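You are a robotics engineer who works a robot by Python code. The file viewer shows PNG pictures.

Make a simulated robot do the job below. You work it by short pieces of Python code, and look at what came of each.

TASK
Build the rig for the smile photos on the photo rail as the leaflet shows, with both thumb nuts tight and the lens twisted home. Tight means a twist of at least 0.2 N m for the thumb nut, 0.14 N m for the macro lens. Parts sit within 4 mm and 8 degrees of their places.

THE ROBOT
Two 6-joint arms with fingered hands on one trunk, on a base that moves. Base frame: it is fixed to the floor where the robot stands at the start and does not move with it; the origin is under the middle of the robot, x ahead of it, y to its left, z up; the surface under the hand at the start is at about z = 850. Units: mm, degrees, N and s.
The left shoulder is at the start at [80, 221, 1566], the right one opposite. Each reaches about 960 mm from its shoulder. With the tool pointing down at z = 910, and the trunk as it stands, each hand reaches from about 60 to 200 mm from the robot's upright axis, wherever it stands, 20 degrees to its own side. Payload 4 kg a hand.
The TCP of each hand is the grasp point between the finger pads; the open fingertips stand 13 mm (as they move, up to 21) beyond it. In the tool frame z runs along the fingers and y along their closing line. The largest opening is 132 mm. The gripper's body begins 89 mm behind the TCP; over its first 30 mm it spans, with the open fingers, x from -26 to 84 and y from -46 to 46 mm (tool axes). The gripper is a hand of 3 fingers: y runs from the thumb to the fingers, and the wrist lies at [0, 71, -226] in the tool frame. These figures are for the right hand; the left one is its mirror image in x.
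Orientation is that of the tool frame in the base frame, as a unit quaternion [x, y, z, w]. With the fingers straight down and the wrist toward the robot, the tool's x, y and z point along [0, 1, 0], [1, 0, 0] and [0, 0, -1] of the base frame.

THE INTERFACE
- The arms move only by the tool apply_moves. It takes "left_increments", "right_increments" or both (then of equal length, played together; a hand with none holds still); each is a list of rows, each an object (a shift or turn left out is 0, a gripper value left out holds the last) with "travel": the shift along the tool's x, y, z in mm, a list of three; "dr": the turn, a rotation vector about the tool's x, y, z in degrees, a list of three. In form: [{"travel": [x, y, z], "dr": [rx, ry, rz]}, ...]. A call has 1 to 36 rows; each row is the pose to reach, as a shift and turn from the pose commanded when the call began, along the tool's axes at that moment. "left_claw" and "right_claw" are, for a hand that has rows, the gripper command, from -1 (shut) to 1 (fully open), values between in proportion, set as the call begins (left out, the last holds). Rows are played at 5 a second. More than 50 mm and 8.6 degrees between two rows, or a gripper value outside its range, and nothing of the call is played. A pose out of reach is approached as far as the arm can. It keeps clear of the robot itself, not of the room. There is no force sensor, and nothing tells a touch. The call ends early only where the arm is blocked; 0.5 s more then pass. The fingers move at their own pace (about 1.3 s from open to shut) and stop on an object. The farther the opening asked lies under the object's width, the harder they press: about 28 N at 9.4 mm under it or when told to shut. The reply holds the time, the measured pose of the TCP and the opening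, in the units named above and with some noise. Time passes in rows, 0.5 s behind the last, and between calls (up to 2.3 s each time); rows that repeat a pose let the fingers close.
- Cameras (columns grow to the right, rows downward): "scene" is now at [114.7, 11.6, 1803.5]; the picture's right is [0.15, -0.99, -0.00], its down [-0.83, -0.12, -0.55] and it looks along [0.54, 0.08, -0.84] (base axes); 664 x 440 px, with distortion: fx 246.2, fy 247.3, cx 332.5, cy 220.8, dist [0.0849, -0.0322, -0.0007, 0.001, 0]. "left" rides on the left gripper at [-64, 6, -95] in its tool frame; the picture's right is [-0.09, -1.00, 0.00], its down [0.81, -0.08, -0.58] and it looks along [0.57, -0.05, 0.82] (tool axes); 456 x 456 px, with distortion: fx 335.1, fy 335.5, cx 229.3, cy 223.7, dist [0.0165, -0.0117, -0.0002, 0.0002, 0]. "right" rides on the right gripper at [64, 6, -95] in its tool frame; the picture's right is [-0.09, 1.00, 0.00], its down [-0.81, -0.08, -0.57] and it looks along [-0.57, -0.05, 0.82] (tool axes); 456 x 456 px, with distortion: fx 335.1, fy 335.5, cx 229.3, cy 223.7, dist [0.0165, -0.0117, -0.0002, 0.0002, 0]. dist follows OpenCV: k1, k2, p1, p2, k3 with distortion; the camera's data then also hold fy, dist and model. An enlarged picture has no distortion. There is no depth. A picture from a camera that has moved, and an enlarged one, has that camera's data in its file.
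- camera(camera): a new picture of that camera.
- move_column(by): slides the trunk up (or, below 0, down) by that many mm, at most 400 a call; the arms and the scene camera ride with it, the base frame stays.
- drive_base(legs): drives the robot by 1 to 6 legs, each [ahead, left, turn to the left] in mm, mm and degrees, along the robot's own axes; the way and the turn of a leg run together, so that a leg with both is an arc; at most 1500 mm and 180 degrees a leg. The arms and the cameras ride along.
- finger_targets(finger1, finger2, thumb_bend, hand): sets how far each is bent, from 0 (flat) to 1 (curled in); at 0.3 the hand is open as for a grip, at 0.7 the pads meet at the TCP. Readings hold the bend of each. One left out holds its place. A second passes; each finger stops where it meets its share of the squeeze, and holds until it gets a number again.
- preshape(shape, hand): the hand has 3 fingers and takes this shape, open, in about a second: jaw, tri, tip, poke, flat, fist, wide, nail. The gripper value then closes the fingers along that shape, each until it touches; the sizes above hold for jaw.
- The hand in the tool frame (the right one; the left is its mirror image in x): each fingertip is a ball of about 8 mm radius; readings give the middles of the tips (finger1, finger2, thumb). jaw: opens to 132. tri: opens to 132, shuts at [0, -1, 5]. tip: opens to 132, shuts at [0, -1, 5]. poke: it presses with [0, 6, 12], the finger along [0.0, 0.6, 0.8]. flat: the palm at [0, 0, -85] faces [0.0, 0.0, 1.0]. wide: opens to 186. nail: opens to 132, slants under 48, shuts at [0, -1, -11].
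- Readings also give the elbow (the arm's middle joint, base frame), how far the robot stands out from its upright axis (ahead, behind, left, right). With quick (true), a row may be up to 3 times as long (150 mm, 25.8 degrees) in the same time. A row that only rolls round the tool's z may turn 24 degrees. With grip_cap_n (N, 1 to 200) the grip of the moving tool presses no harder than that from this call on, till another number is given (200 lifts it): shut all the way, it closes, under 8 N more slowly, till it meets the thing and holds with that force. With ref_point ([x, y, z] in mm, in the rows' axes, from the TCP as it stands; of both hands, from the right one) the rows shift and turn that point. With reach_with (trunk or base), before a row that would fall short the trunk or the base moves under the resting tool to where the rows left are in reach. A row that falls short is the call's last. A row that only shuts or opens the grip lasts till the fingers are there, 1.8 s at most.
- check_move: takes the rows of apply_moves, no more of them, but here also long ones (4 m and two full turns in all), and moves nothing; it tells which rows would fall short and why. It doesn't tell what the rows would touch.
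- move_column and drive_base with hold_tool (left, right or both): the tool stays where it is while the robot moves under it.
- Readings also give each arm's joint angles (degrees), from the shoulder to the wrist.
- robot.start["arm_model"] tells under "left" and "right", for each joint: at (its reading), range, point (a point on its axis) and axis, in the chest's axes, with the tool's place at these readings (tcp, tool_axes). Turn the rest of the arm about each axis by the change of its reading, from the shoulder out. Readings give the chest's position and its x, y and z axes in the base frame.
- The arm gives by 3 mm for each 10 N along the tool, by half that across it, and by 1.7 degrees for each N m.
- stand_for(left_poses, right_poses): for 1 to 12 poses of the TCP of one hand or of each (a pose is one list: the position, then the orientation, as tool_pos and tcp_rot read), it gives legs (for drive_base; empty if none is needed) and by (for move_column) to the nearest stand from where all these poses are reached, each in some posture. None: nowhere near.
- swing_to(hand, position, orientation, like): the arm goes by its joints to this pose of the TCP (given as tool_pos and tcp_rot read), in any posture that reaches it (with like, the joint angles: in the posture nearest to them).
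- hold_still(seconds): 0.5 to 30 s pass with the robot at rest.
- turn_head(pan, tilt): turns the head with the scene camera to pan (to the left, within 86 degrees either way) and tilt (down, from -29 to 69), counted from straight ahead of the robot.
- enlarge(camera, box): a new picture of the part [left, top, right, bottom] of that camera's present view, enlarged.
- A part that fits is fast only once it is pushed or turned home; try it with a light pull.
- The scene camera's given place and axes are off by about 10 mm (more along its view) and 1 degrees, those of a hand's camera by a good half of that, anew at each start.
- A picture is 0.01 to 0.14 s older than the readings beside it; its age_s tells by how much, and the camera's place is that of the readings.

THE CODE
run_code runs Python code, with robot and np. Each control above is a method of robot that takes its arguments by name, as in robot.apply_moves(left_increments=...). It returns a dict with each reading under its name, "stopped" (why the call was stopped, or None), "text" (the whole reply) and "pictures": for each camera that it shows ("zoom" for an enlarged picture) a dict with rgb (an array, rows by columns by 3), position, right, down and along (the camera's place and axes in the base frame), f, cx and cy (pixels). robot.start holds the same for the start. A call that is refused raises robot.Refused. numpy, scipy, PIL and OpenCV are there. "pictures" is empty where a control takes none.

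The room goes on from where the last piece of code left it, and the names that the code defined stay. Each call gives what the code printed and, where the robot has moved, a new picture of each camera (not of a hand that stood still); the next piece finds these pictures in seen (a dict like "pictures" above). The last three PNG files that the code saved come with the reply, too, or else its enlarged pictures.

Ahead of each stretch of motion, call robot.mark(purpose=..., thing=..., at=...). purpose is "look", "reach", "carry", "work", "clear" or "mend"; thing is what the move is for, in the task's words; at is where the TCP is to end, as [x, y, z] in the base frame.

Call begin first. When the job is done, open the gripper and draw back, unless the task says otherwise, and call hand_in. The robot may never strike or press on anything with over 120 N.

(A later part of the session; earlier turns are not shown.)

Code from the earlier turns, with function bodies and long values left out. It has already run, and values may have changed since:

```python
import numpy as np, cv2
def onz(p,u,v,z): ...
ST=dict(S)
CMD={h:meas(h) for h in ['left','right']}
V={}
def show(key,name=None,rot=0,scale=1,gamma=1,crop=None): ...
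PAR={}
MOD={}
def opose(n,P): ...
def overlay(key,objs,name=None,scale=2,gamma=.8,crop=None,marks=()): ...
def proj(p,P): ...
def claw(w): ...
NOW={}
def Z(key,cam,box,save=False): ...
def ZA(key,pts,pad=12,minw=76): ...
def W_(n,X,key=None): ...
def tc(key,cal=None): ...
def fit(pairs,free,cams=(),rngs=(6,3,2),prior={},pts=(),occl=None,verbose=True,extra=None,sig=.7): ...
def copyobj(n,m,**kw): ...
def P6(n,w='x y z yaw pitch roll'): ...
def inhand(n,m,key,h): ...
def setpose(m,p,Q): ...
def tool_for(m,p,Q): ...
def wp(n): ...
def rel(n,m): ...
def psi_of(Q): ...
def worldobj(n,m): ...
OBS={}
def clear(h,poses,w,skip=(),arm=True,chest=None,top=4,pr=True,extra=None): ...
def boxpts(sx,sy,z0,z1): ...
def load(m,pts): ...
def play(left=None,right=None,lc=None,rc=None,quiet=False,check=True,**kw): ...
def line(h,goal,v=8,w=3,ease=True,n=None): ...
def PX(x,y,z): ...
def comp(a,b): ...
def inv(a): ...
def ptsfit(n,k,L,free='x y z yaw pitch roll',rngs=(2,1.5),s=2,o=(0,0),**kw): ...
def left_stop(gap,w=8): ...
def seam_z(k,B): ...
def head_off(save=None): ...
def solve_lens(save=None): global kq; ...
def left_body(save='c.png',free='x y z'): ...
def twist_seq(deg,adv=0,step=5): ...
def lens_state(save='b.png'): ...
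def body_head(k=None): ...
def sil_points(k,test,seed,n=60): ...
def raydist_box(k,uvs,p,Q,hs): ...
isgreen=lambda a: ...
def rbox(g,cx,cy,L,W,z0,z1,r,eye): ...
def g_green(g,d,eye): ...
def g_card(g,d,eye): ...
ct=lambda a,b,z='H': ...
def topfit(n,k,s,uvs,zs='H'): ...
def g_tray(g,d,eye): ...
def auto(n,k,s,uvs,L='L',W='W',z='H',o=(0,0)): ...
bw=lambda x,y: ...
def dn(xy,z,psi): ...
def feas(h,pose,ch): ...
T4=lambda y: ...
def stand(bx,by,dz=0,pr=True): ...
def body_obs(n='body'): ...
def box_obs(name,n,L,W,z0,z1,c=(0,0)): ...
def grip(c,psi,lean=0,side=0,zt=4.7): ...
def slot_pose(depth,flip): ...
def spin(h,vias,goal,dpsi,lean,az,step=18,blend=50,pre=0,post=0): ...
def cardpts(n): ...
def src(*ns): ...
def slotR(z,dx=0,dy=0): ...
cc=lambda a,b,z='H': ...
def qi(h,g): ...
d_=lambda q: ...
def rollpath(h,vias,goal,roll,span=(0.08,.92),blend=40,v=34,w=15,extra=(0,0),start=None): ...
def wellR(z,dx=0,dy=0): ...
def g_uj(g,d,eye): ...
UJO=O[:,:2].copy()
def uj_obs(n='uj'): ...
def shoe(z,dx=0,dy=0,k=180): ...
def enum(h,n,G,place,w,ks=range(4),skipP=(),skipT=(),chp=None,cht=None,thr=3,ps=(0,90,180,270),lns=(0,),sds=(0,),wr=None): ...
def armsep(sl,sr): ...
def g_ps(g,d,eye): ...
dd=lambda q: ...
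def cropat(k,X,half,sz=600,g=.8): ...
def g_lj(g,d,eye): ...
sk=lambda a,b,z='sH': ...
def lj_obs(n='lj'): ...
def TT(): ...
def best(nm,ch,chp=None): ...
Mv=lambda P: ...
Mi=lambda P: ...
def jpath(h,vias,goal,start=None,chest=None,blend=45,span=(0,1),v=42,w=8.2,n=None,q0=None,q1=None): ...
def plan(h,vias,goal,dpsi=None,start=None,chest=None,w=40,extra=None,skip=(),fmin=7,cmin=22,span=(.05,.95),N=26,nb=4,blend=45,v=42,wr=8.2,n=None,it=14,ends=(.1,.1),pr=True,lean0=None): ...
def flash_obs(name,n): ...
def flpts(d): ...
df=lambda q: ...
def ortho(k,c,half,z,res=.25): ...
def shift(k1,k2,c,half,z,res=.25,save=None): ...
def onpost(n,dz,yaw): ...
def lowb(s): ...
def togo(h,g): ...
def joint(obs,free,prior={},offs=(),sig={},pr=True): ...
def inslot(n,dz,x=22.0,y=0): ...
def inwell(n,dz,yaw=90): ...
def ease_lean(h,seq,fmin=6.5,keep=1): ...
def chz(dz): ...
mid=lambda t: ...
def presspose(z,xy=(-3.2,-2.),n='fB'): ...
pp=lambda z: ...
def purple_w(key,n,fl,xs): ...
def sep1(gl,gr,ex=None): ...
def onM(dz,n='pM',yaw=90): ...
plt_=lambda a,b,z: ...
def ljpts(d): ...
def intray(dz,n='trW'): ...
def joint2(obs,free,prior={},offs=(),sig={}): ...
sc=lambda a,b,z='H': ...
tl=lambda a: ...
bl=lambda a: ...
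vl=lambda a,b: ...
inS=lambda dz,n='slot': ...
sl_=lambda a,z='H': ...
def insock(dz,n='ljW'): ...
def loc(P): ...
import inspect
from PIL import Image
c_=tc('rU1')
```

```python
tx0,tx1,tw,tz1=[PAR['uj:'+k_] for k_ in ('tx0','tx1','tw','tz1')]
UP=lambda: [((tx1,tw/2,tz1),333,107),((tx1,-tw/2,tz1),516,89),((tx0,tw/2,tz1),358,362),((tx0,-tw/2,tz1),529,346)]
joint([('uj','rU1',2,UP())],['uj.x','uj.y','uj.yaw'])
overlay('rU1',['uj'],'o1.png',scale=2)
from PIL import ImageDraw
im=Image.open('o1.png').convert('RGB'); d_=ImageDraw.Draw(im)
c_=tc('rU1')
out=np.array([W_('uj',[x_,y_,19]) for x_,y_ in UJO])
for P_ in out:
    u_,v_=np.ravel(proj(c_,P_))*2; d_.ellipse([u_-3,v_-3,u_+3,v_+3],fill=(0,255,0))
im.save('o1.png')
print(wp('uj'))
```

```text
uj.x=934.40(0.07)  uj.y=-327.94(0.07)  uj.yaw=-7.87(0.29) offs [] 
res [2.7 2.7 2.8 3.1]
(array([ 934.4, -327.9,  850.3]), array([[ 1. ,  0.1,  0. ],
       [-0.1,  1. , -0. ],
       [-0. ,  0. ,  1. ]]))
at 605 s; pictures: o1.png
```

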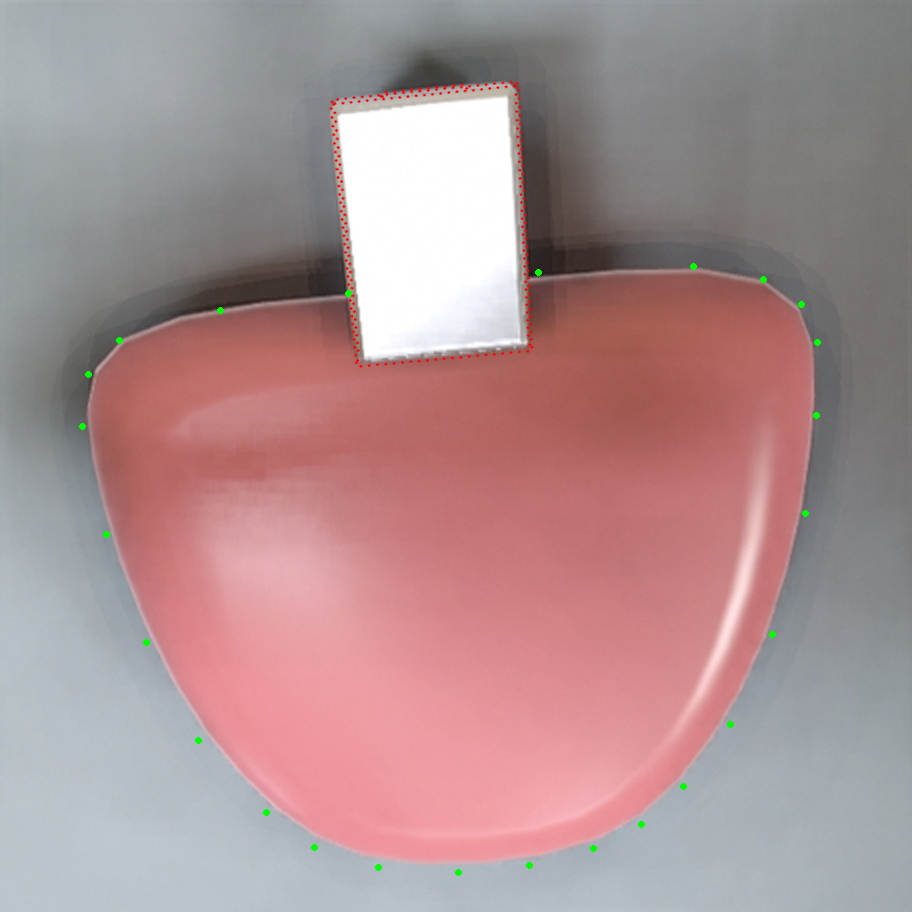

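```python
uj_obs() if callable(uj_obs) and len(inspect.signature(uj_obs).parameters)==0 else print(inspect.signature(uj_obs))
GU=grip([-29,0,17.5],270,8); gu=comp(wp('uj'),GU)
clear('right',[gu],86)
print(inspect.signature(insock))
for dz_ in (20,3,-13):
    g_=comp(insock(dz_),GU); print(dz_,np.round(g_[0],1),psi_of(g_[1]))
    for w_ in (62,86): clear('right',[g_],w_)
print(togo('right',gu))
```

```text
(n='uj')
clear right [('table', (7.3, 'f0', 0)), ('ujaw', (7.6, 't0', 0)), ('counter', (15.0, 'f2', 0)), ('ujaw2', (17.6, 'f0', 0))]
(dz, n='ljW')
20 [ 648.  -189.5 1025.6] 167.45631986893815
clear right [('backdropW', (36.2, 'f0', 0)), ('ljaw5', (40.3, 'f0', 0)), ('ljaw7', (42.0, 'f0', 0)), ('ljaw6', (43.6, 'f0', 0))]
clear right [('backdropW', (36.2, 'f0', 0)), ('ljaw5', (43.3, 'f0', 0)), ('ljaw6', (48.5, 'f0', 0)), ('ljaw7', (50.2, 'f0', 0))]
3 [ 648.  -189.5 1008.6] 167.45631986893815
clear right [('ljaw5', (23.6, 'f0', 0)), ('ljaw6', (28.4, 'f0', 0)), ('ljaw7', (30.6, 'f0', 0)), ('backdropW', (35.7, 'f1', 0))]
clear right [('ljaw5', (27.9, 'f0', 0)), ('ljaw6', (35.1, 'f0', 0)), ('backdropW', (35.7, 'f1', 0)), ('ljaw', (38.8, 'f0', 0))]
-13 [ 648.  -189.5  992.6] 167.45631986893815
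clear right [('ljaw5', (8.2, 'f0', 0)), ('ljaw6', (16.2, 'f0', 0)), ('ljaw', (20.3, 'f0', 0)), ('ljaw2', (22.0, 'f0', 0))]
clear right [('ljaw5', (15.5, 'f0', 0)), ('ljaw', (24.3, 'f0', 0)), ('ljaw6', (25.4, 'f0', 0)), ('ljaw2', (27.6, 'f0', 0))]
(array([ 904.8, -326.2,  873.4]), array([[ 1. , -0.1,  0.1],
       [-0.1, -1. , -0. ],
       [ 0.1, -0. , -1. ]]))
at 605 s; pictures: none, as the robot has not moved
```

```python
uj_obs()
g_=togo('right',gu)
robot.mark(purpose='reach',thing='upper jaw',at=[float(x) for x in gu[0]])
r=play(right=line('right',g_,v=14))
Z('rU2','right',[60,60,400,400])
overlay('rU2',['uj'],'o1.png',scale=2)
print(rel if 0 else '', np.round(inv(wp('uj'))[1]@NOW['right'][0]+inv(wp('uj'))[0],1), GU[0])
```

```text
right pos [ 902.8 -325.8  873.9] err [-2.   0.4  0.5] rot err [-0.22, -0.1, -0.28] w 86.8 t 606.1
 [-31.6  -2.2  23.6] [-29.7   0.   22.2]
at 606 s; pictures: scene, right, o1.png
```

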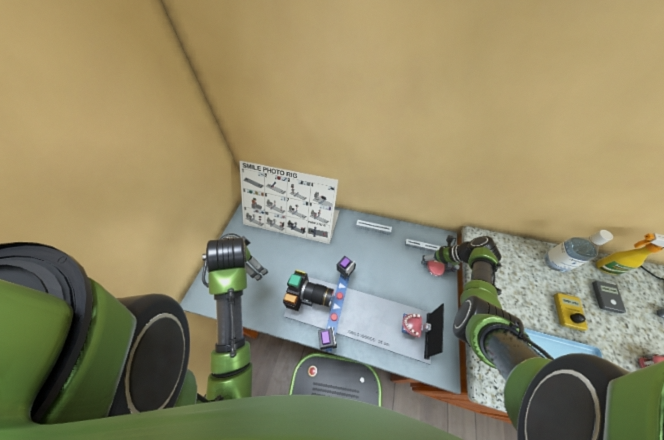

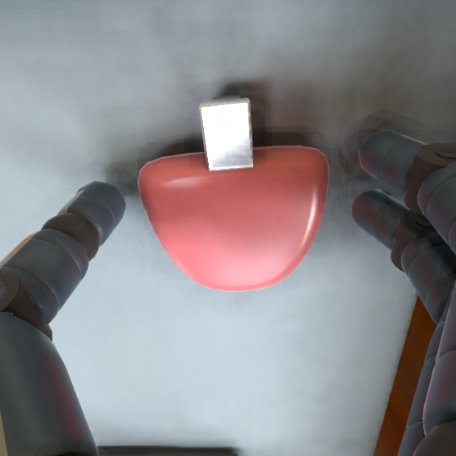

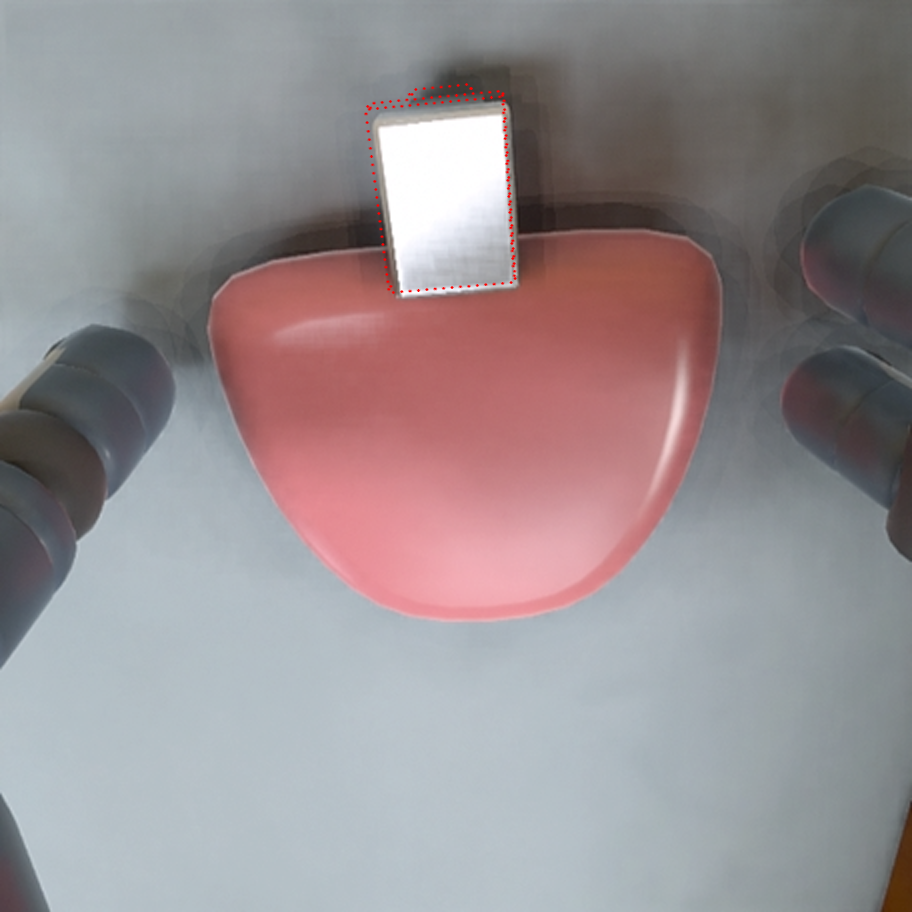

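```python
Z('rU3','right',[180,80,280,180])
overlay('rU3',['uj'],'o1.png',scale=2)
print(ST.get('right') if hasattr(ST,'get') else ST)
```

```text
None
at 606 s; pictures: o1.png
```

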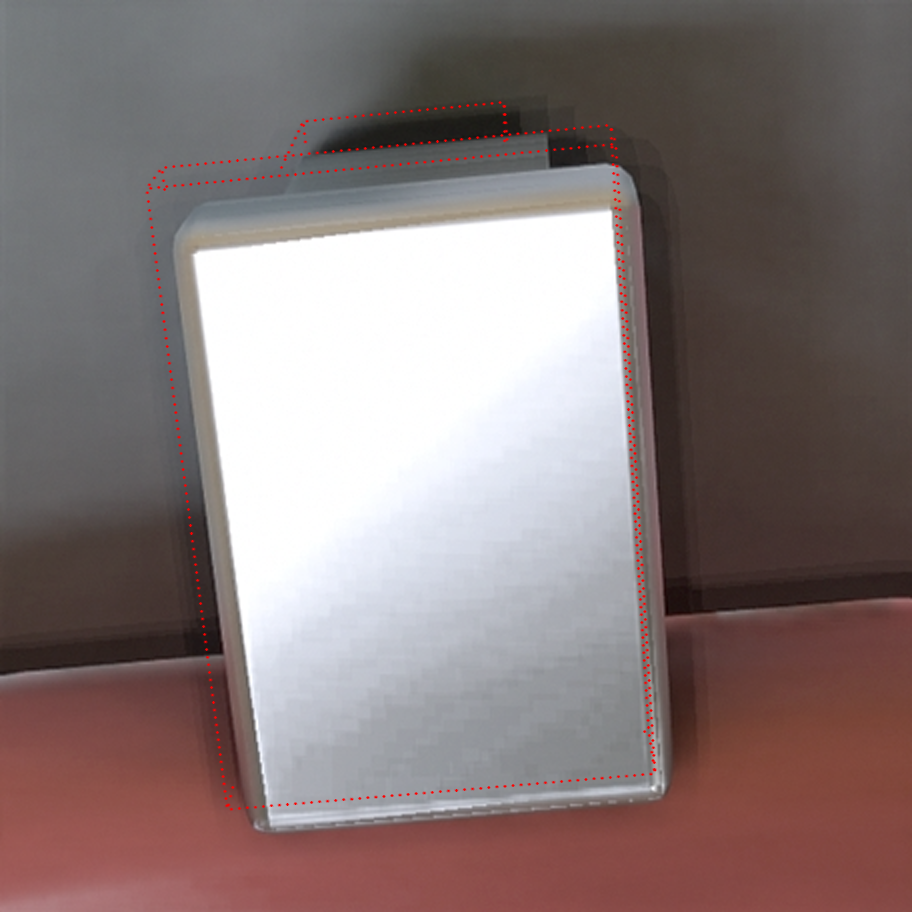

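```python
joint([('uj','rU3',2,[((tx1,tw/2,tz1),175,230),((tx1,-tw/2,tz1),637,184),((tx0,tw/2,tz1),252,833),((tx0,-tw/2,tz1),669,797)])],['uj.x','uj.y','uj.yaw'])
gu=comp(wp('uj'),GU); g_=togo('right',gu)
print(np.round(g_[0]-CMD['right'][0],1), np.round(gu[0]-NOW['right'][0],1))
```

```text
uj.x=933.12(0.03)  uj.y=-328.45(0.03)  uj.yaw=-7.91(0.12) offs [] 
res [4.5 2.5 4.1 5.5]
[ 0.9  1.5 -1.4] [ 0.9  1.5 -1.4]
at 606 s; pictures: none, as the robot has not moved
```

```python
robot.mark(purpose='reach',thing='upper jaw',at=[float(x) for x in gu[0]])
g2=(g_[0]+np.array([0.3,0.4,-0.3]),CMD['right'][1])
r=play(right=[g2,g2,g2],rc=claw(53))
Z('rU4','right',[110,70,350,310])
overlay('rU4',['uj'],'o1.png',scale=2)
print(r['text'][:1200])
```

```text
right pos [ 905.8 -323.7  871.9] err [-0.2  0.7  0.3] rot err [-0.19, -0.15, 0.15] w 60.6 t 607.3
time_s: 607.3
left_tool_pos: [768.2, 350.1, 1109.1]
left_tcp_rot: [0.921, -0.38, 0.083, 0.03]
left_gripper_width: 87.5
left_shape: tri
left_bend: [0.43, 0.44, 0.44]
left_fingertips: [[-11.9, 52.0, 4.4], [12.0, 52.2, 6.0], [-0.2, -53.0, 3.9]]
left_joint angles: [15.0, -20.1, 0.0, 135.4, -15.1, -76.7, -143.6]
left_elbow: [368.2, 269.7, 1219.7]
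right_tool_pos: [905.4, -322.6, 871.3]
right_tcp_rot: [0.995, -0.065, 0.071, 0.005]
right_gripper_width: 60.6
right_shape: jaw
right_bend: [0.5, 0.52, 0.51]
right_fingertips: [[12.3, 40.1, 4.7], [-11.6, 38.0, 5.1], [-0.4, -38.4, 3.2]]
right_joint angles: [23.8, 24.8, 0.0, 43.4, 40.5, -80.3, 55.1]
right_elbow: [596.1, -244.7, 1259.4]
right joints allow a turn about the tool's z of: [100.0, -50.0]
trunk travel left (down, up): [-836.0, 4.0]
robot x, y, heading: [362.5, 74.7, -4.5]
stands out: [642.0, 290.0, 382.0, 488.0]
chest position: [364.8, 70.6, 1583.9]
chest axes: [[0.9971, -0.0755, -0.0018], [0.0755, 0.9971, 0.0004], [0.0018, -0.0006, 1.0]]
head pan, tilt: [8.6, 56.5]
at 607 s; pictures: scene, right, o1.png
```

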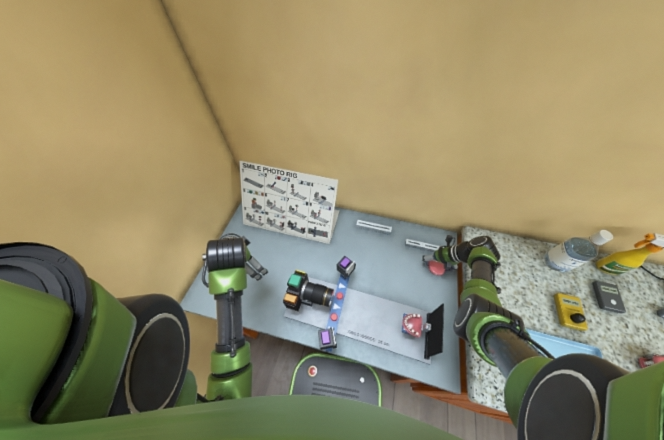

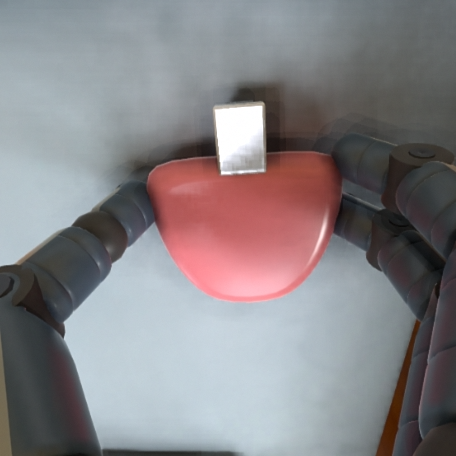

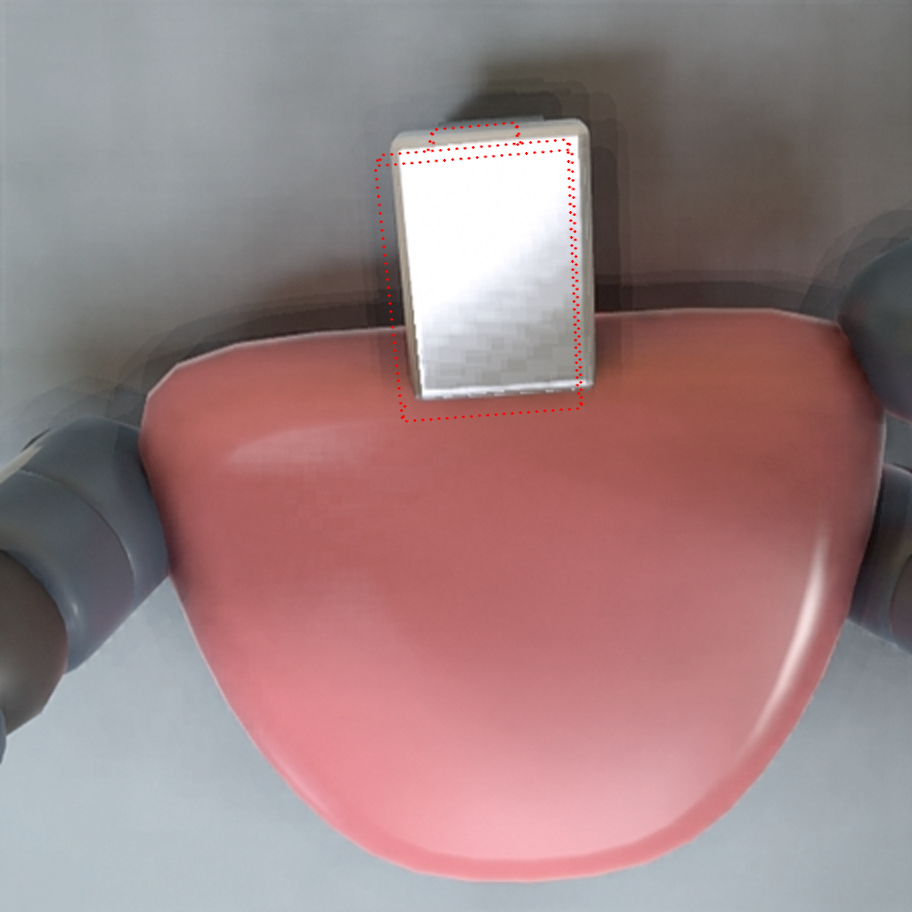

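```python
joint([('uj','rU4',2,[((tx1,tw/2,tz1),390,141),((tx1,-tw/2,tz1),589,127),((tx0,tw/2,tz1),417,400),((tx0,-tw/2,tz1),594,387)])],['uj.x','uj.y','uj.yaw'])
inhand('uj','ujR','rU4','right')
print({k_:round(v_,2) for k_,v_ in PAR.items() if k_.startswith('ujR')}, MOD['ujR'])
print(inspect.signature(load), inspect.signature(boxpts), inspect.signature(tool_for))
ujpts=np.array([[x_,y_,z_] for x_,y_ in UJO[::2] for z_ in (0,24)]+[[a_,b_,z_] for a_ in (-4,4) for b_ in (-5,5) for z_ in (0,10)]+[[5,b_,z_] for b_ in (-8,8) for z_ in (19,24.5)])
exU=load('ujR',ujpts); print(np.shape(exU), np.round(np.min(exU,0)), np.round(np.max(exU,0)))
gI=tool_for('ujR',*insock(18)); print(gI, psi_of(gI[1]))
```

```text
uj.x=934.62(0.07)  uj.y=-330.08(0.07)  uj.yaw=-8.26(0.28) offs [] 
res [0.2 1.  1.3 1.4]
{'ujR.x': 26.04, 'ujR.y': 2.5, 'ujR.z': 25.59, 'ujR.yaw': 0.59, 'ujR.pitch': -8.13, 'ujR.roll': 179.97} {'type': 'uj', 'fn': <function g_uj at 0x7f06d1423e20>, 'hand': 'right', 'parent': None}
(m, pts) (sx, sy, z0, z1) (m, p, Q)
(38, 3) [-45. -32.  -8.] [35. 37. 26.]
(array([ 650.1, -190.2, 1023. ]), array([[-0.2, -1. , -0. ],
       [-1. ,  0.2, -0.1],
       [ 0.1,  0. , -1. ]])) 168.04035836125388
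at 607 s; pictures: none, as the robot has not moved
```

```python
for k_ in list(OBS):
    if k_.startswith('ujaw'): OBS.pop(k_)
p0,Q0=CMD['right']; st=(p0+np.array([0,0,30.]),Q0)
gI=tool_for('ujR',*insock(16))
dps=(psi_of(gI[1])-psi_of(Q0))%360; print(dps)
sC=plan('right',[st[0]+[-30,25,60],np.array([760,-200,1040.]),gI[0]+[25,8,25]],gI,start=st,dpsi=dps,w=62,wr=14,extra=exU,cmin=30,fmin=8)
for p_,Q_ in sC: print(np.round(p_),round(psi_of(Q_)),np.round(np.degrees(np.arccos(-Q_[2,2]))))
clear('right',sC,62,extra=exU,top=6)
```

```text
265.87406237587925
right rows 22 min margin 8 at 7 max step 12 elbow 228 minJ4 59 end q [  -7.9  -34.1    0.   129.1  -19.   -58.3 -162.7]
clear right [('ljaw7', (15.6, 'load', 20)), ('backdropW', (22.3, 'load', 20)), ('ljaw5', (28.6, 'load', 20))]
[ 898. -318.  918.] -97 8.0
[ 889. -312.  920.] -84 11.0
[ 881. -306.  922.] -71 14.0
[ 872. -301.  924.] -58 17.0
[ 863. -295.  927.] -45 20.0
[ 854. -289.  931.] -32 22.0
[ 843. -282.  935.] -18 23.0
[ 833. -274.  941.] -3 23.0
[ 822. -266.  948.] 12 23.0
[ 811. -257.  957.] 26 22.0
[ 799. -247.  967.] 40 20.0
[ 788. -238.  978.] 54 18.0
[ 776. -229.  989.] 67 16.0
[ 763. -220.  999.] 80 13.0
[ 748. -213. 1009.] 93 11.0
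[ 734. -207. 1017.] 107 8.0
[ 718. -202. 1024.] 120 6.0
[ 703. -197. 1031.] 133 4.0
[ 687. -191. 1036.] 146 4.0
[ 672. -187. 1037.] 159 6.0
[ 660. -187. 1031.] 168 8.0
[ 650. -190. 1021.] 168 8.0
clear right [('ljaw7', (15.6, 'load', 21)), ('backdropW', (22.3, 'load', 21)), ('ljaw5', (28.6, 'load', 21)), ('ljaw6', (28.6, 'load', 21)), ('counter', (34.0, 'f1', 0)), ('ljaw', (39.6, 'load', 15))]
at 607 s; pictures: none, as the robot has not moved
```

```python
robot.mark(purpose='carry',thing='upper jaw',at=[float(x) for x in gI[0]])
rows=[(p0+[0,0,5.],Q0),(p0+[0,0,15.],Q0),st]+list(sC)
r=play(right=rows,quick=True)
Z('rV1','right',[110,30,350,270])
overlay('rV1',['ujR','ljW'],'o1.png',scale=2)
```

```text
right pos [ 648.  -188.5 1022.6] err [-2.1  1.7  1.5] rot err [0.04, -0.06, 0.19] w 60.4 t 613.0
at 613 s; pictures: scene, right, o1.png
```

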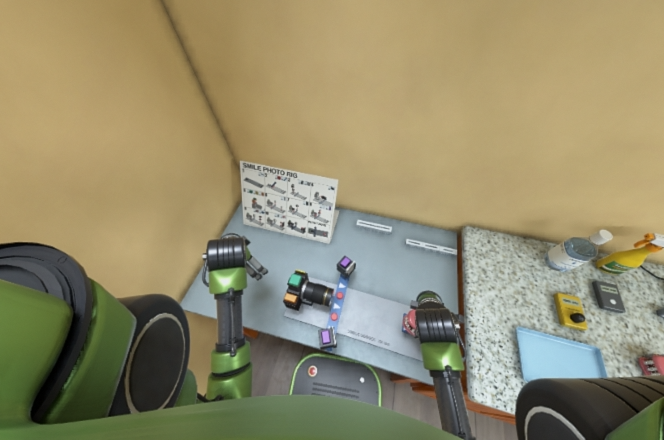

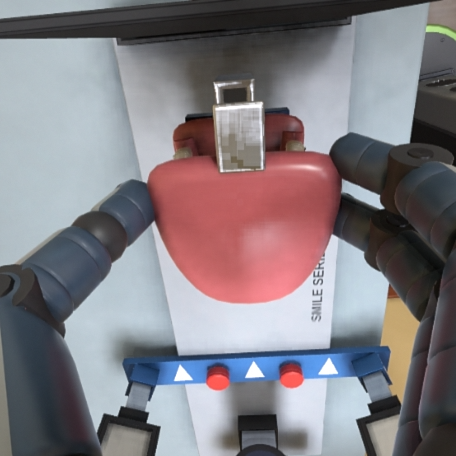

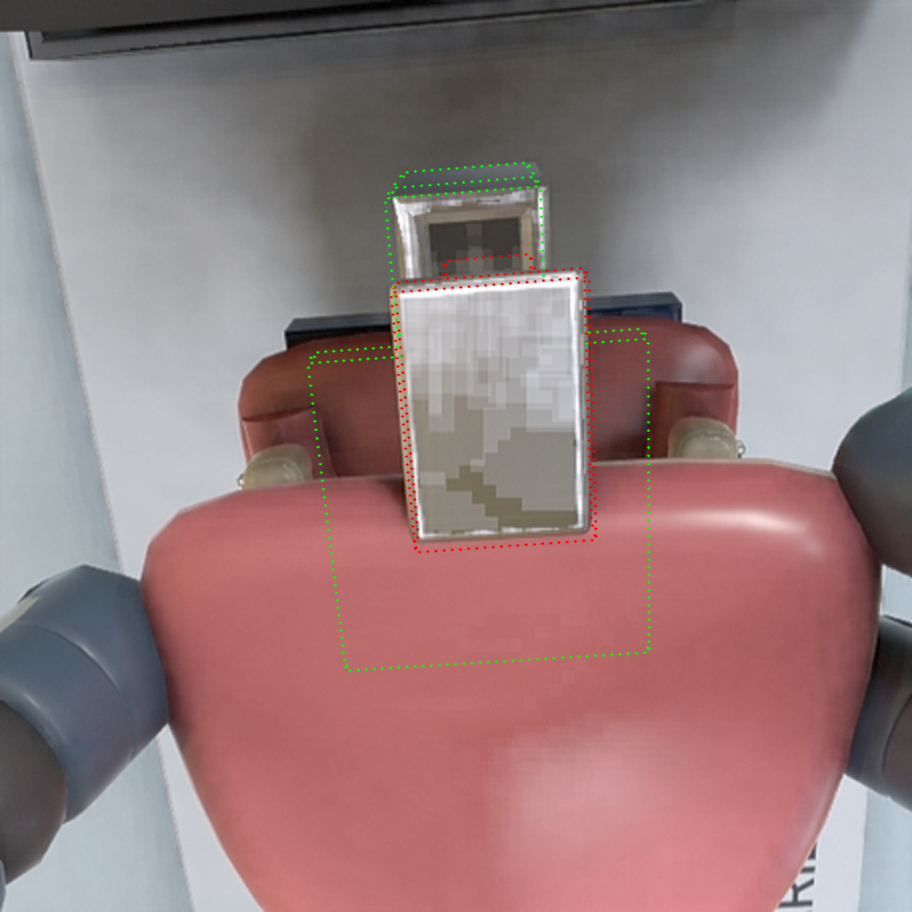

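```python
Z('rV2','right',[185,70,295,180]); show('rV2','a1.png',scale=2)
Z('rV3','right',[135,90,355,310]); show('rV3','a2.png',scale=2)
r=robot.camera(camera='left'); Image.fromarray(r['pictures']['left']['rgb']).resize((912,912)).save('a3.png')
```

```text
at 613 s; pictures: a1.png, a2.png, a3.png
```

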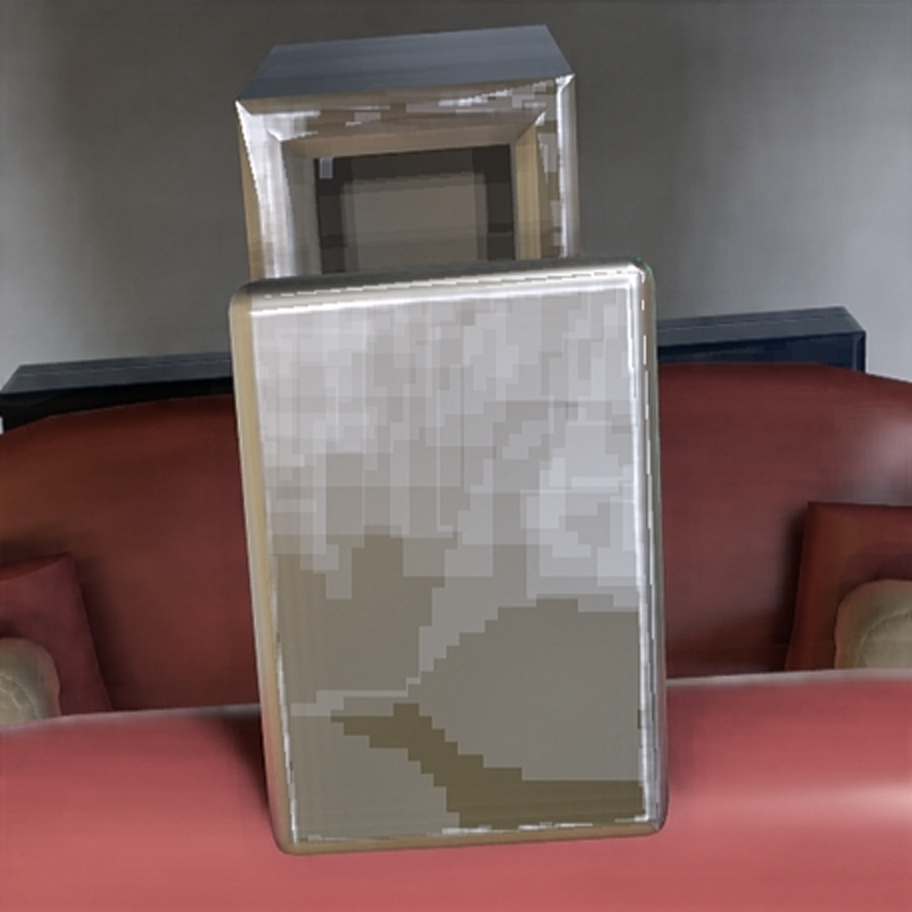

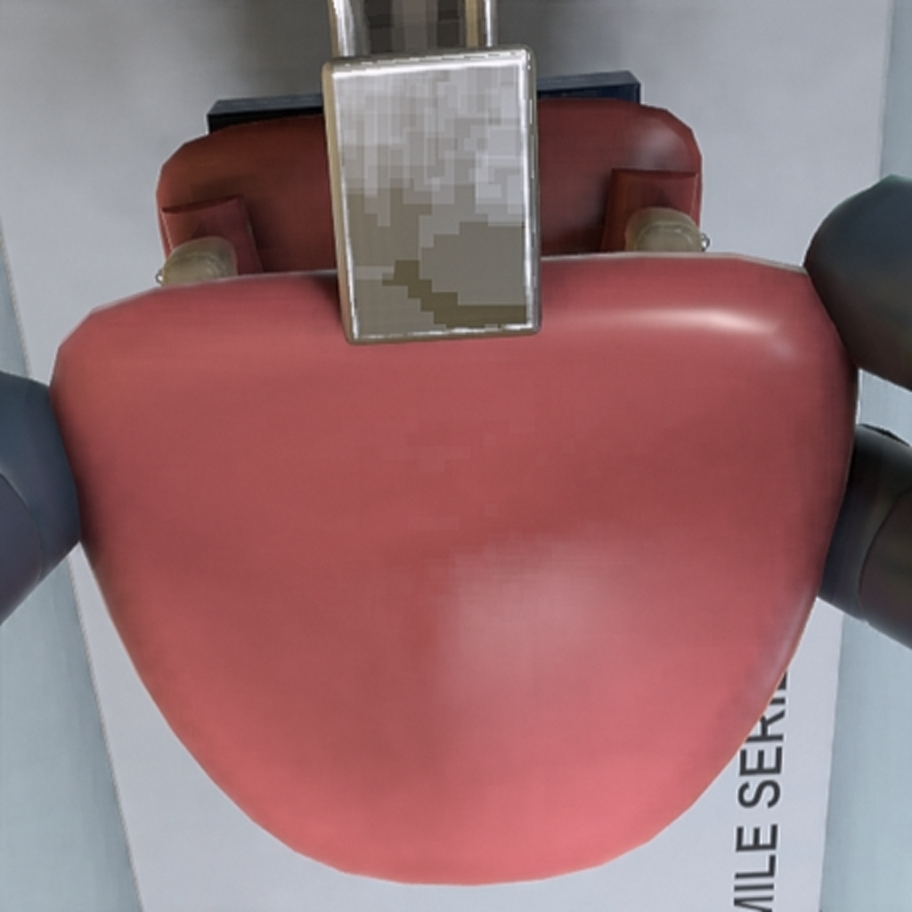

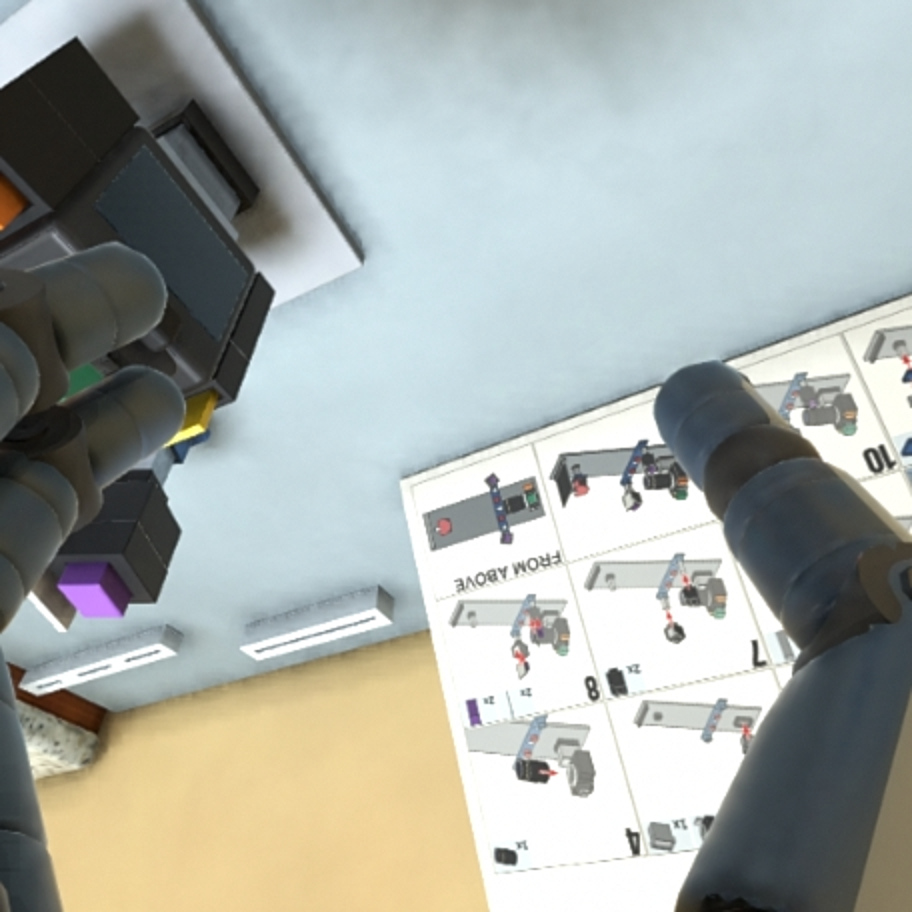

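```python
import cv2
from scipy.ndimage import map_coordinates, gaussian_filter
from scipy.optimize import least_squares
def edge_pts(key,uvs,nrm,rng=7,chan=lambda a:a[...,0]-a[...,1]):
    a=V[key]['rgb'].astype(float); g=gaussian_filter(chan(a),0.7); out=[]
    for (u,v),n_ in zip(uvs,nrm):
        t=np.arange(-rng,rng+.01,.1); s=map_coordinates(g,[v+t*n_[1],u+t*n_[0]],order=1); d=-np.gradient(s); i=np.argmax(d)
        out.append((u+t[i]*n_[0],v+t[i]*n_[1],d[i]*10))
    return np.array(out)
# dense outline
from scipy.interpolate import splprep, splev
tck,_=splprep(np.vstack([UJO,UJO[:1]]).T,s=0.5,per=1); OD=np.array(splev(np.linspace(0,1,120,endpoint=False),tck)).T
def pj(key,X,n='uj'):
    c_=tc(key); return np.array([np.ravel(proj(c_,W_(n,x,key) if MOD[n].get('hand') else W_(n,x))) for x in X])
def nrm_of(uv):
    t=np.roll(uv,-1,0)-np.roll(uv,1,0); n_=np.c_[t[:,1],-t[:,0]]; n_/=np.linalg.norm(n_,axis=1)[:,None]
    if np.mean(np.sum(n_*(uv-uv.mean(0)),1))<0: n_=-n_
    return n_
ZO=17.5
X0=np.c_[OD,np.full(len(OD),ZO)]
uv=pj('rU4',X0); n_=nrm_of(uv); E0=edge_pts('rU4',uv,n_)
c_=tc('rU4'); pu,Qu=wp('uj')
XO=np.array([Qu.T@(np.ravel(onz(c_,u,v,pu[2]+ZO))-pu) for u,v,_ in E0])
uv1=pj('rV1',XO,'ujR'); n1=nrm_of(uv1); E1=edge_pts('rV1',uv1,n1,rng=8)
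for key,E,nm in (('rU4',E0,'a1.png'),('rV1',E1,'a2.png')):
    im=Image.fromarray(V[key]['rgb']).resize((912,912)); d_=ImageDraw.Draw(im)
    for i,(u,v,s) in enumerate(E):
        u=u*2+.5;v=v*2+.5; d_.ellipse([u-2,v-2,u+2,v+2],fill=(0,255,0)); 
        if i%5==0: d_.text((u+4,v),str(i),fill=(255,255,0))
    im.save(nm)
```

```text
at 613 s; pictures: a1.png, a2.png
```

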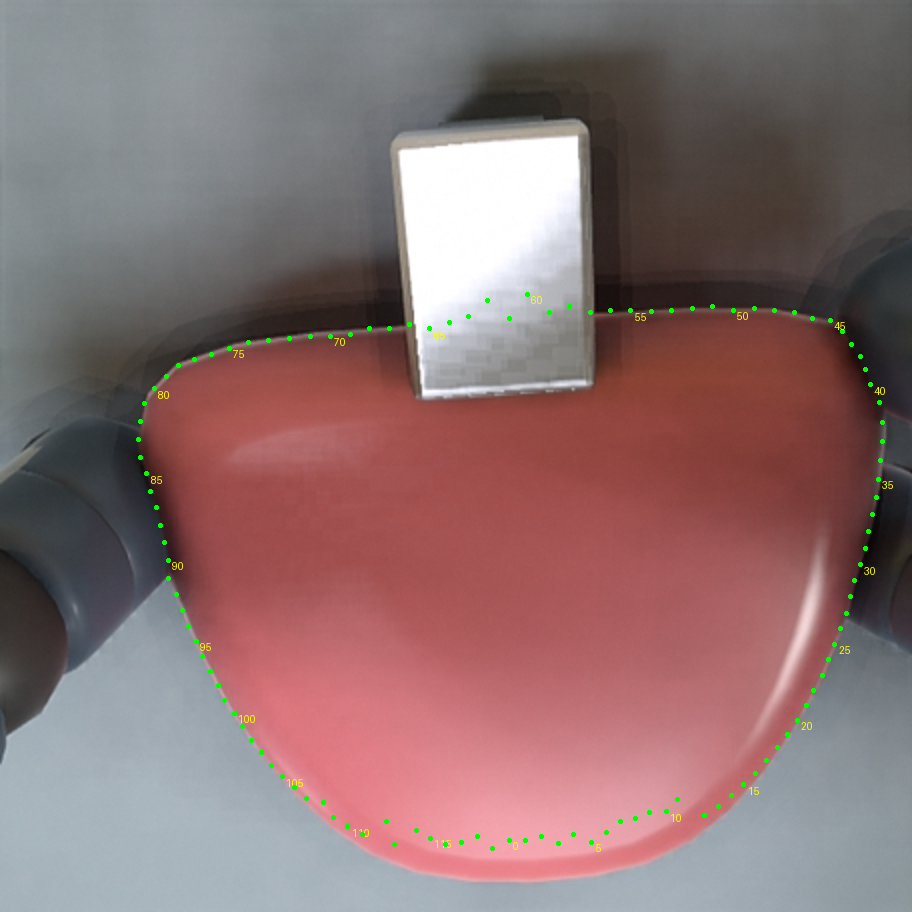

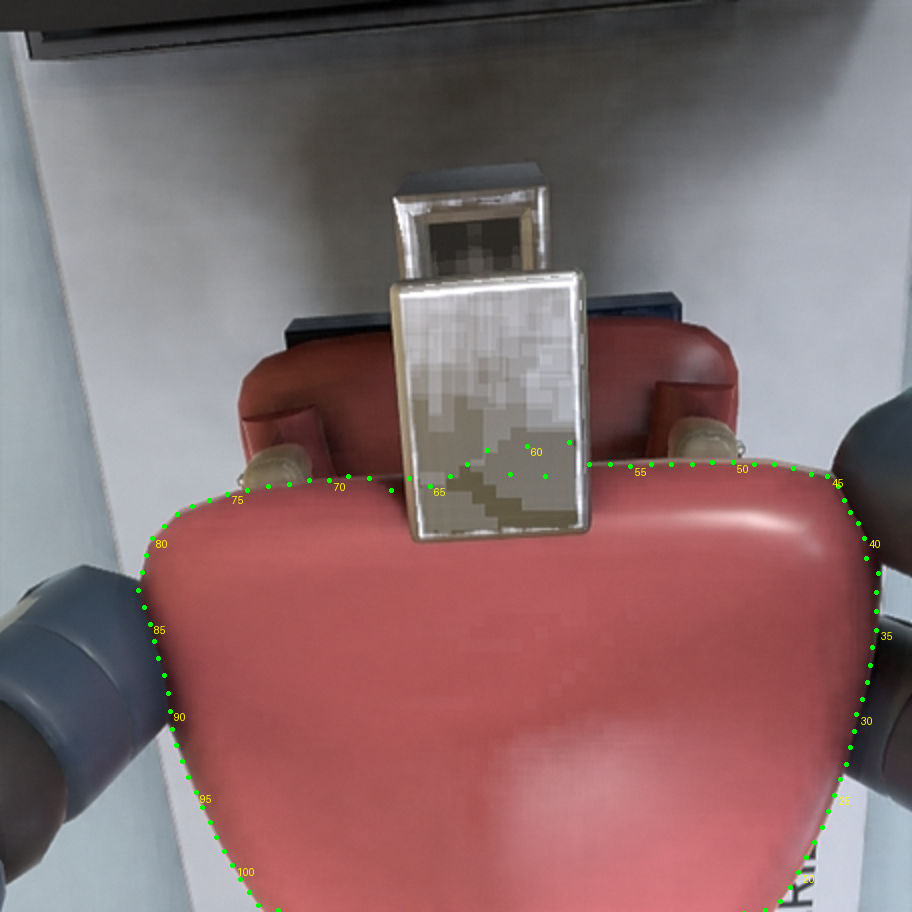

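```python
def edge2(key,uvs,nrm,rng=5):
    a=V[key]['rgb'].astype(float); g=gaussian_filter(a@[.3,.59,.11],0.6); cr=gaussian_filter(a[...,0]-a[...,1],1.0); out=[]
    for (u,v),n_ in zip(uvs,nrm):
        t=np.arange(-rng,rng+.01,.1); s=map_coordinates(cr,[v+t*n_[1],u+t*n_[0]],order=1); i=np.argmax(-np.gradient(s)); t0=t[i]
        t=t0+np.arange(-2,2.01,.1); s=map_coordinates(g,[v+t*n_[1],u+t*n_[0]],order=3); d=np.abs(np.gradient(s)); i=np.argmax(d)
        out.append((u+t[i]*n_[0],v+t[i]*n_[1],d[i]*10))
    return np.array(out)
copyobj('uj','uj0'); 
joint([('uj0','rU3',2,[((tx1,tw/2,tz1),175,230),((tx1,-tw/2,tz1),637,184),((tx0,tw/2,tz1),252,833),((tx0,-tw/2,tz1),669,797)])],['uj0.x','uj0.y','uj0.yaw'])
ZZ=np.interp(OD[:,0],[-72,-30,-11],[19.5,18,17])
uv=pj('rU2',np.c_[OD,ZZ],'uj0'); E0=edge2('rU2',uv,nrm_of(uv),rng=12)
c_=tc('rU2'); pu,Qu=wp('uj0')
XO=np.array([Qu.T@(np.ravel(onz(c_,u,v,pu[2]+z_))-pu) for (u,v,_),z_ in zip(E0,ZZ)])
uv1=pj('rV3',XO,'ujR'); n1=nrm_of(uv1); E1=edge2('rV3',uv1,n1,rng=22)
for key,E,nm in (('rU2',E0,'a1.png'),('rV3',E1,'a2.png')):
    im=Image.fromarray(V[key]['rgb']).resize((912,912)); d_=ImageDraw.Draw(im)
    for i,(u,v,s) in enumerate(E):
        u=u*2+.5;v=v*2+.5; d_.ellipse([u-2,v-2,u+2,v+2],fill=(0,255,0)); 
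        if i%5==0: d_.text((u+4,v),str(i),fill=(255,255,0))
    if key=='rV3':
        for u,v in uv1*2+.5: d_.ellipse([u-1,v-1,u+1,v+1],fill=(0,0,255))
    im.save(nm)
show('rU3','a3.png',scale=2,gamma=1.5)
```

```text
uj0.x=933.12(0.03)  uj0.y=-328.45(0.03)  uj0.yaw=-7.91(0.12) offs [] 
res [4.5 2.5 4.1 5.5]
at 613 s; pictures: a1.png, a2.png, a3.png
```

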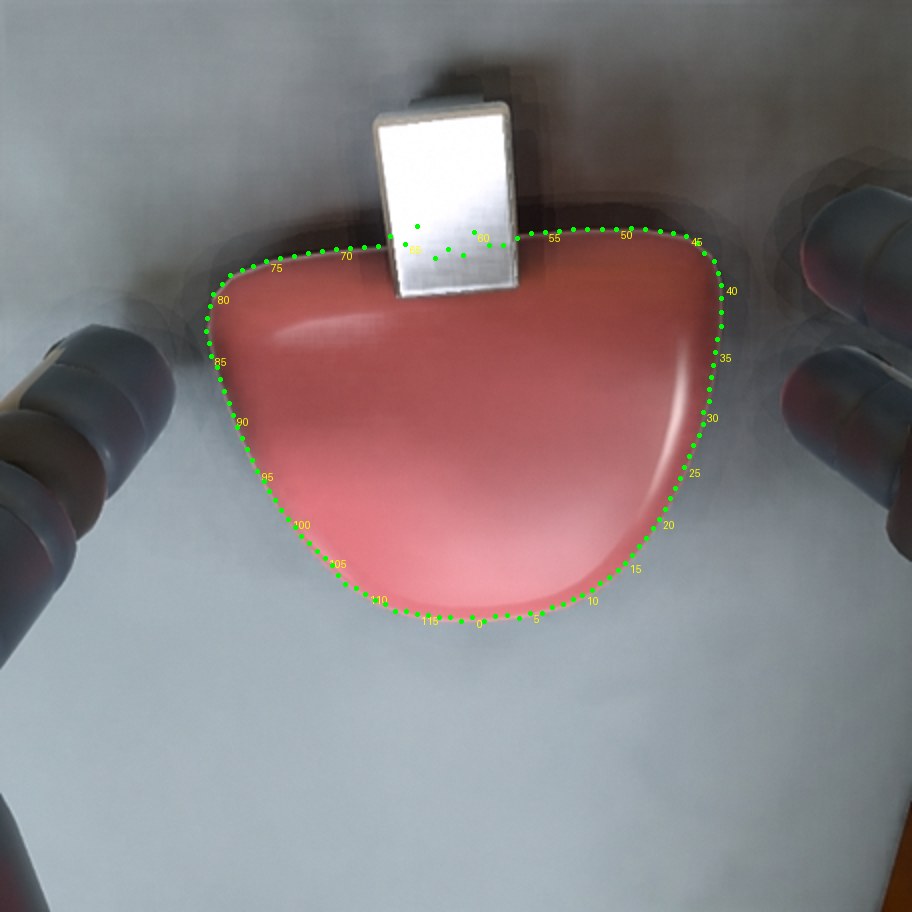

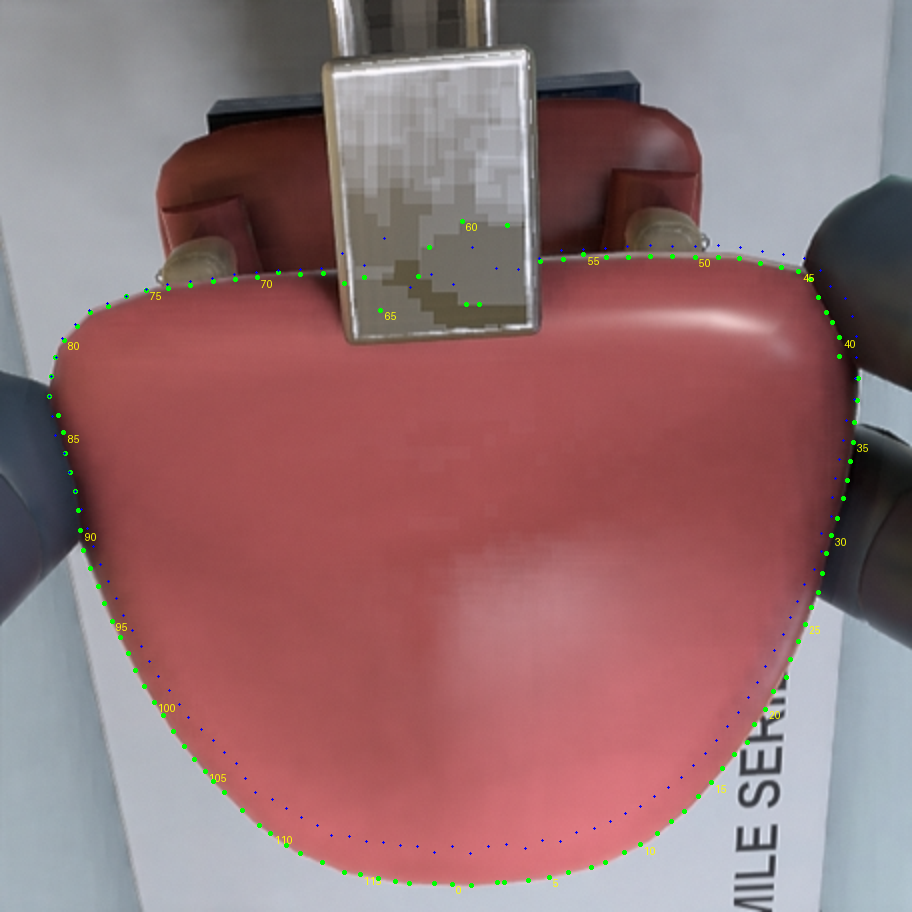

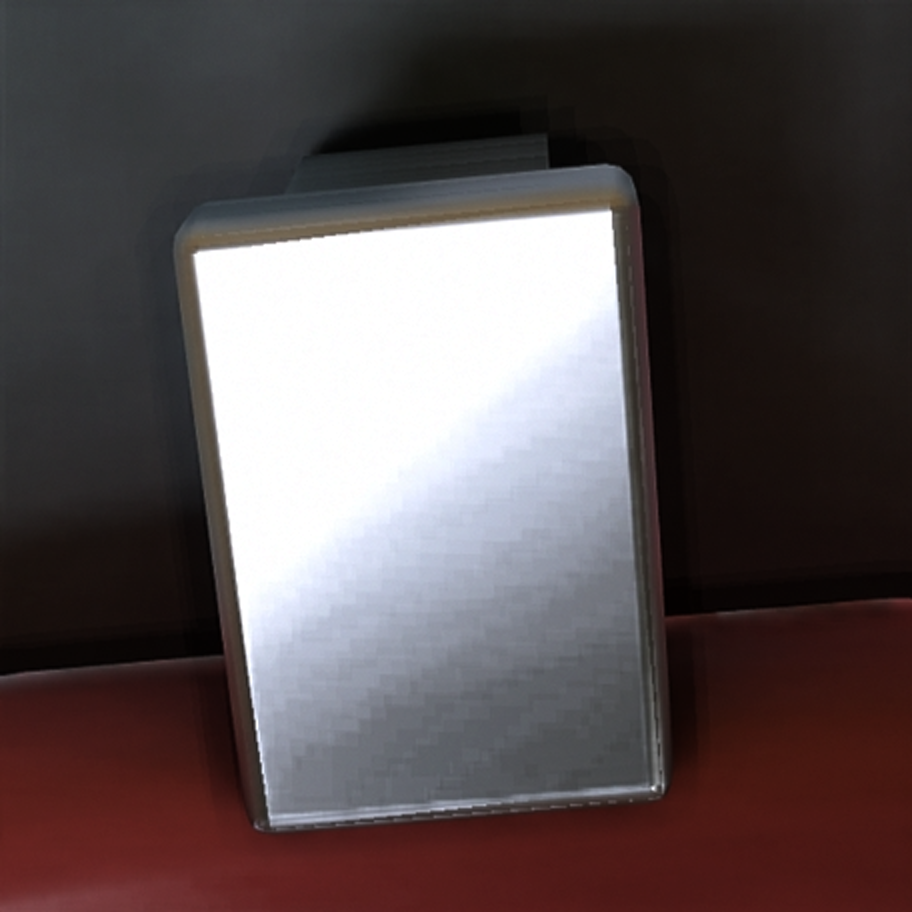

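```python
c_=tc('rU3')
def bp(u,v,z_): return Qu.T@(np.ravel(onz(c_,u/2-.25,v/2-.25,pu[2]+z_))-pu)
TC=[bp(194,252,tz1),bp(610,210,tz1),bp(270,823,tz1),bp(651,789,tz1)]
TS=[bp(174,245,tz1-1),bp(246,805,tz1-1),bp(638,200,tz1-1),bp(671,770,tz1-1)]
print(np.round(TC,2),np.round(TS,2))
good=np.array([i for i in range(120) if not (39<=i<=45 or 57<=i<=68 or 84<=i<=90)])
names=['ujR.'+k_ for k_ in 'x y z yaw pitch roll'.split()]
def fitU(keyO,E,nn,keyT,tc_uv,ts_uv,wO=1,wT=1,pr=True):
    x0=np.array([PAR[k_] for k_ in names])
    def res(x):
        for k_,v_ in zip(names,x): PAR[k_]=v_
        uv=pj(keyO,XO[good],'ujR'); r1=np.sum((uv-E[good,:2])*nn[good],1)*wO/1.0
        uv=pj(keyT,TC,'ujR'); r2=(uv-(np.array(tc_uv)/2-.25)).ravel()*wT/.7
        uv=pj(keyT,TS,'ujR'); r3=(uv[:,0]-(np.array(ts_uv)[:,0]/2-.25))*wT/.7
        return np.r_[r1,r2,r3]
    s=least_squares(res,x0,loss='soft_l1'); rr=res(s.x)
    C=np.linalg.inv(s.jac.T@s.jac)
    if pr: print(np.round(s.x,2),np.round(np.sqrt(np.diag(C)),2),'rms',np.round(np.std(rr[:len(good)]),2),np.round(rr[len(good):],1))
    return s.x
x_old=np.array([PAR[k_] for k_ in names])
tcu=[(250,312),(636,283),(295,838),(646,817)]; tsu=[(229,312),(276,835),(655,285),(667,810)]
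for wO,wT in ((1,0.01),(0.01,1),(1,1)):
    fitU('rV3',E1,n1,'rV2',tcu,tsu,wO,wT)
print(np.round(x_old,2))
overlay('rV2',['ujR','ljW'],'o1.png',scale=2)
```

```text
[[  4.1   7.2  24.5]
 [  4.2  -6.8  24.5]
 [-15.9   7.   24.5]
 [-15.9  -7.   24.5]] [[  4.3   7.9  23.5]
 [-15.5   7.9  23.5]
 [  4.3  -7.8  23.5]
 [-15.5  -7.8  23.5]]
[ 23.8   2.9  26.1   1.4 -13.2 179.3] [0.2 0.1 0.2 0.2 0.2 0.5] rms 1.18 [0.1 0.1 0.  0.1 0.1 0.1 0.1 0.1 0.1 0.  0.1 0.1]
[ 25.9   2.7  26.7   1.2  -9.4 179.2] [0.7 0.5 0.5 0.2 1.3 1.2] rms 0.09 [-0.7 -0.4 -3.3  0.3  1.1  0.3  1.1 -0.1  0.9 -1.1  1.2 -0.8]
[ 23.6   2.9  26.7   1.3 -14.  178.5] [0.1 0.1 0.2 0.1 0.2 0.2] rms 1.34 [ 0.5  3.2 -4.5  4.3  0.2  8.2  1.7  8.4  2.5 -1.6  0.1  0. ]
[ 26.    2.5  25.6   0.6  -8.1 180. ]
at 613 s; pictures: o1.png
```

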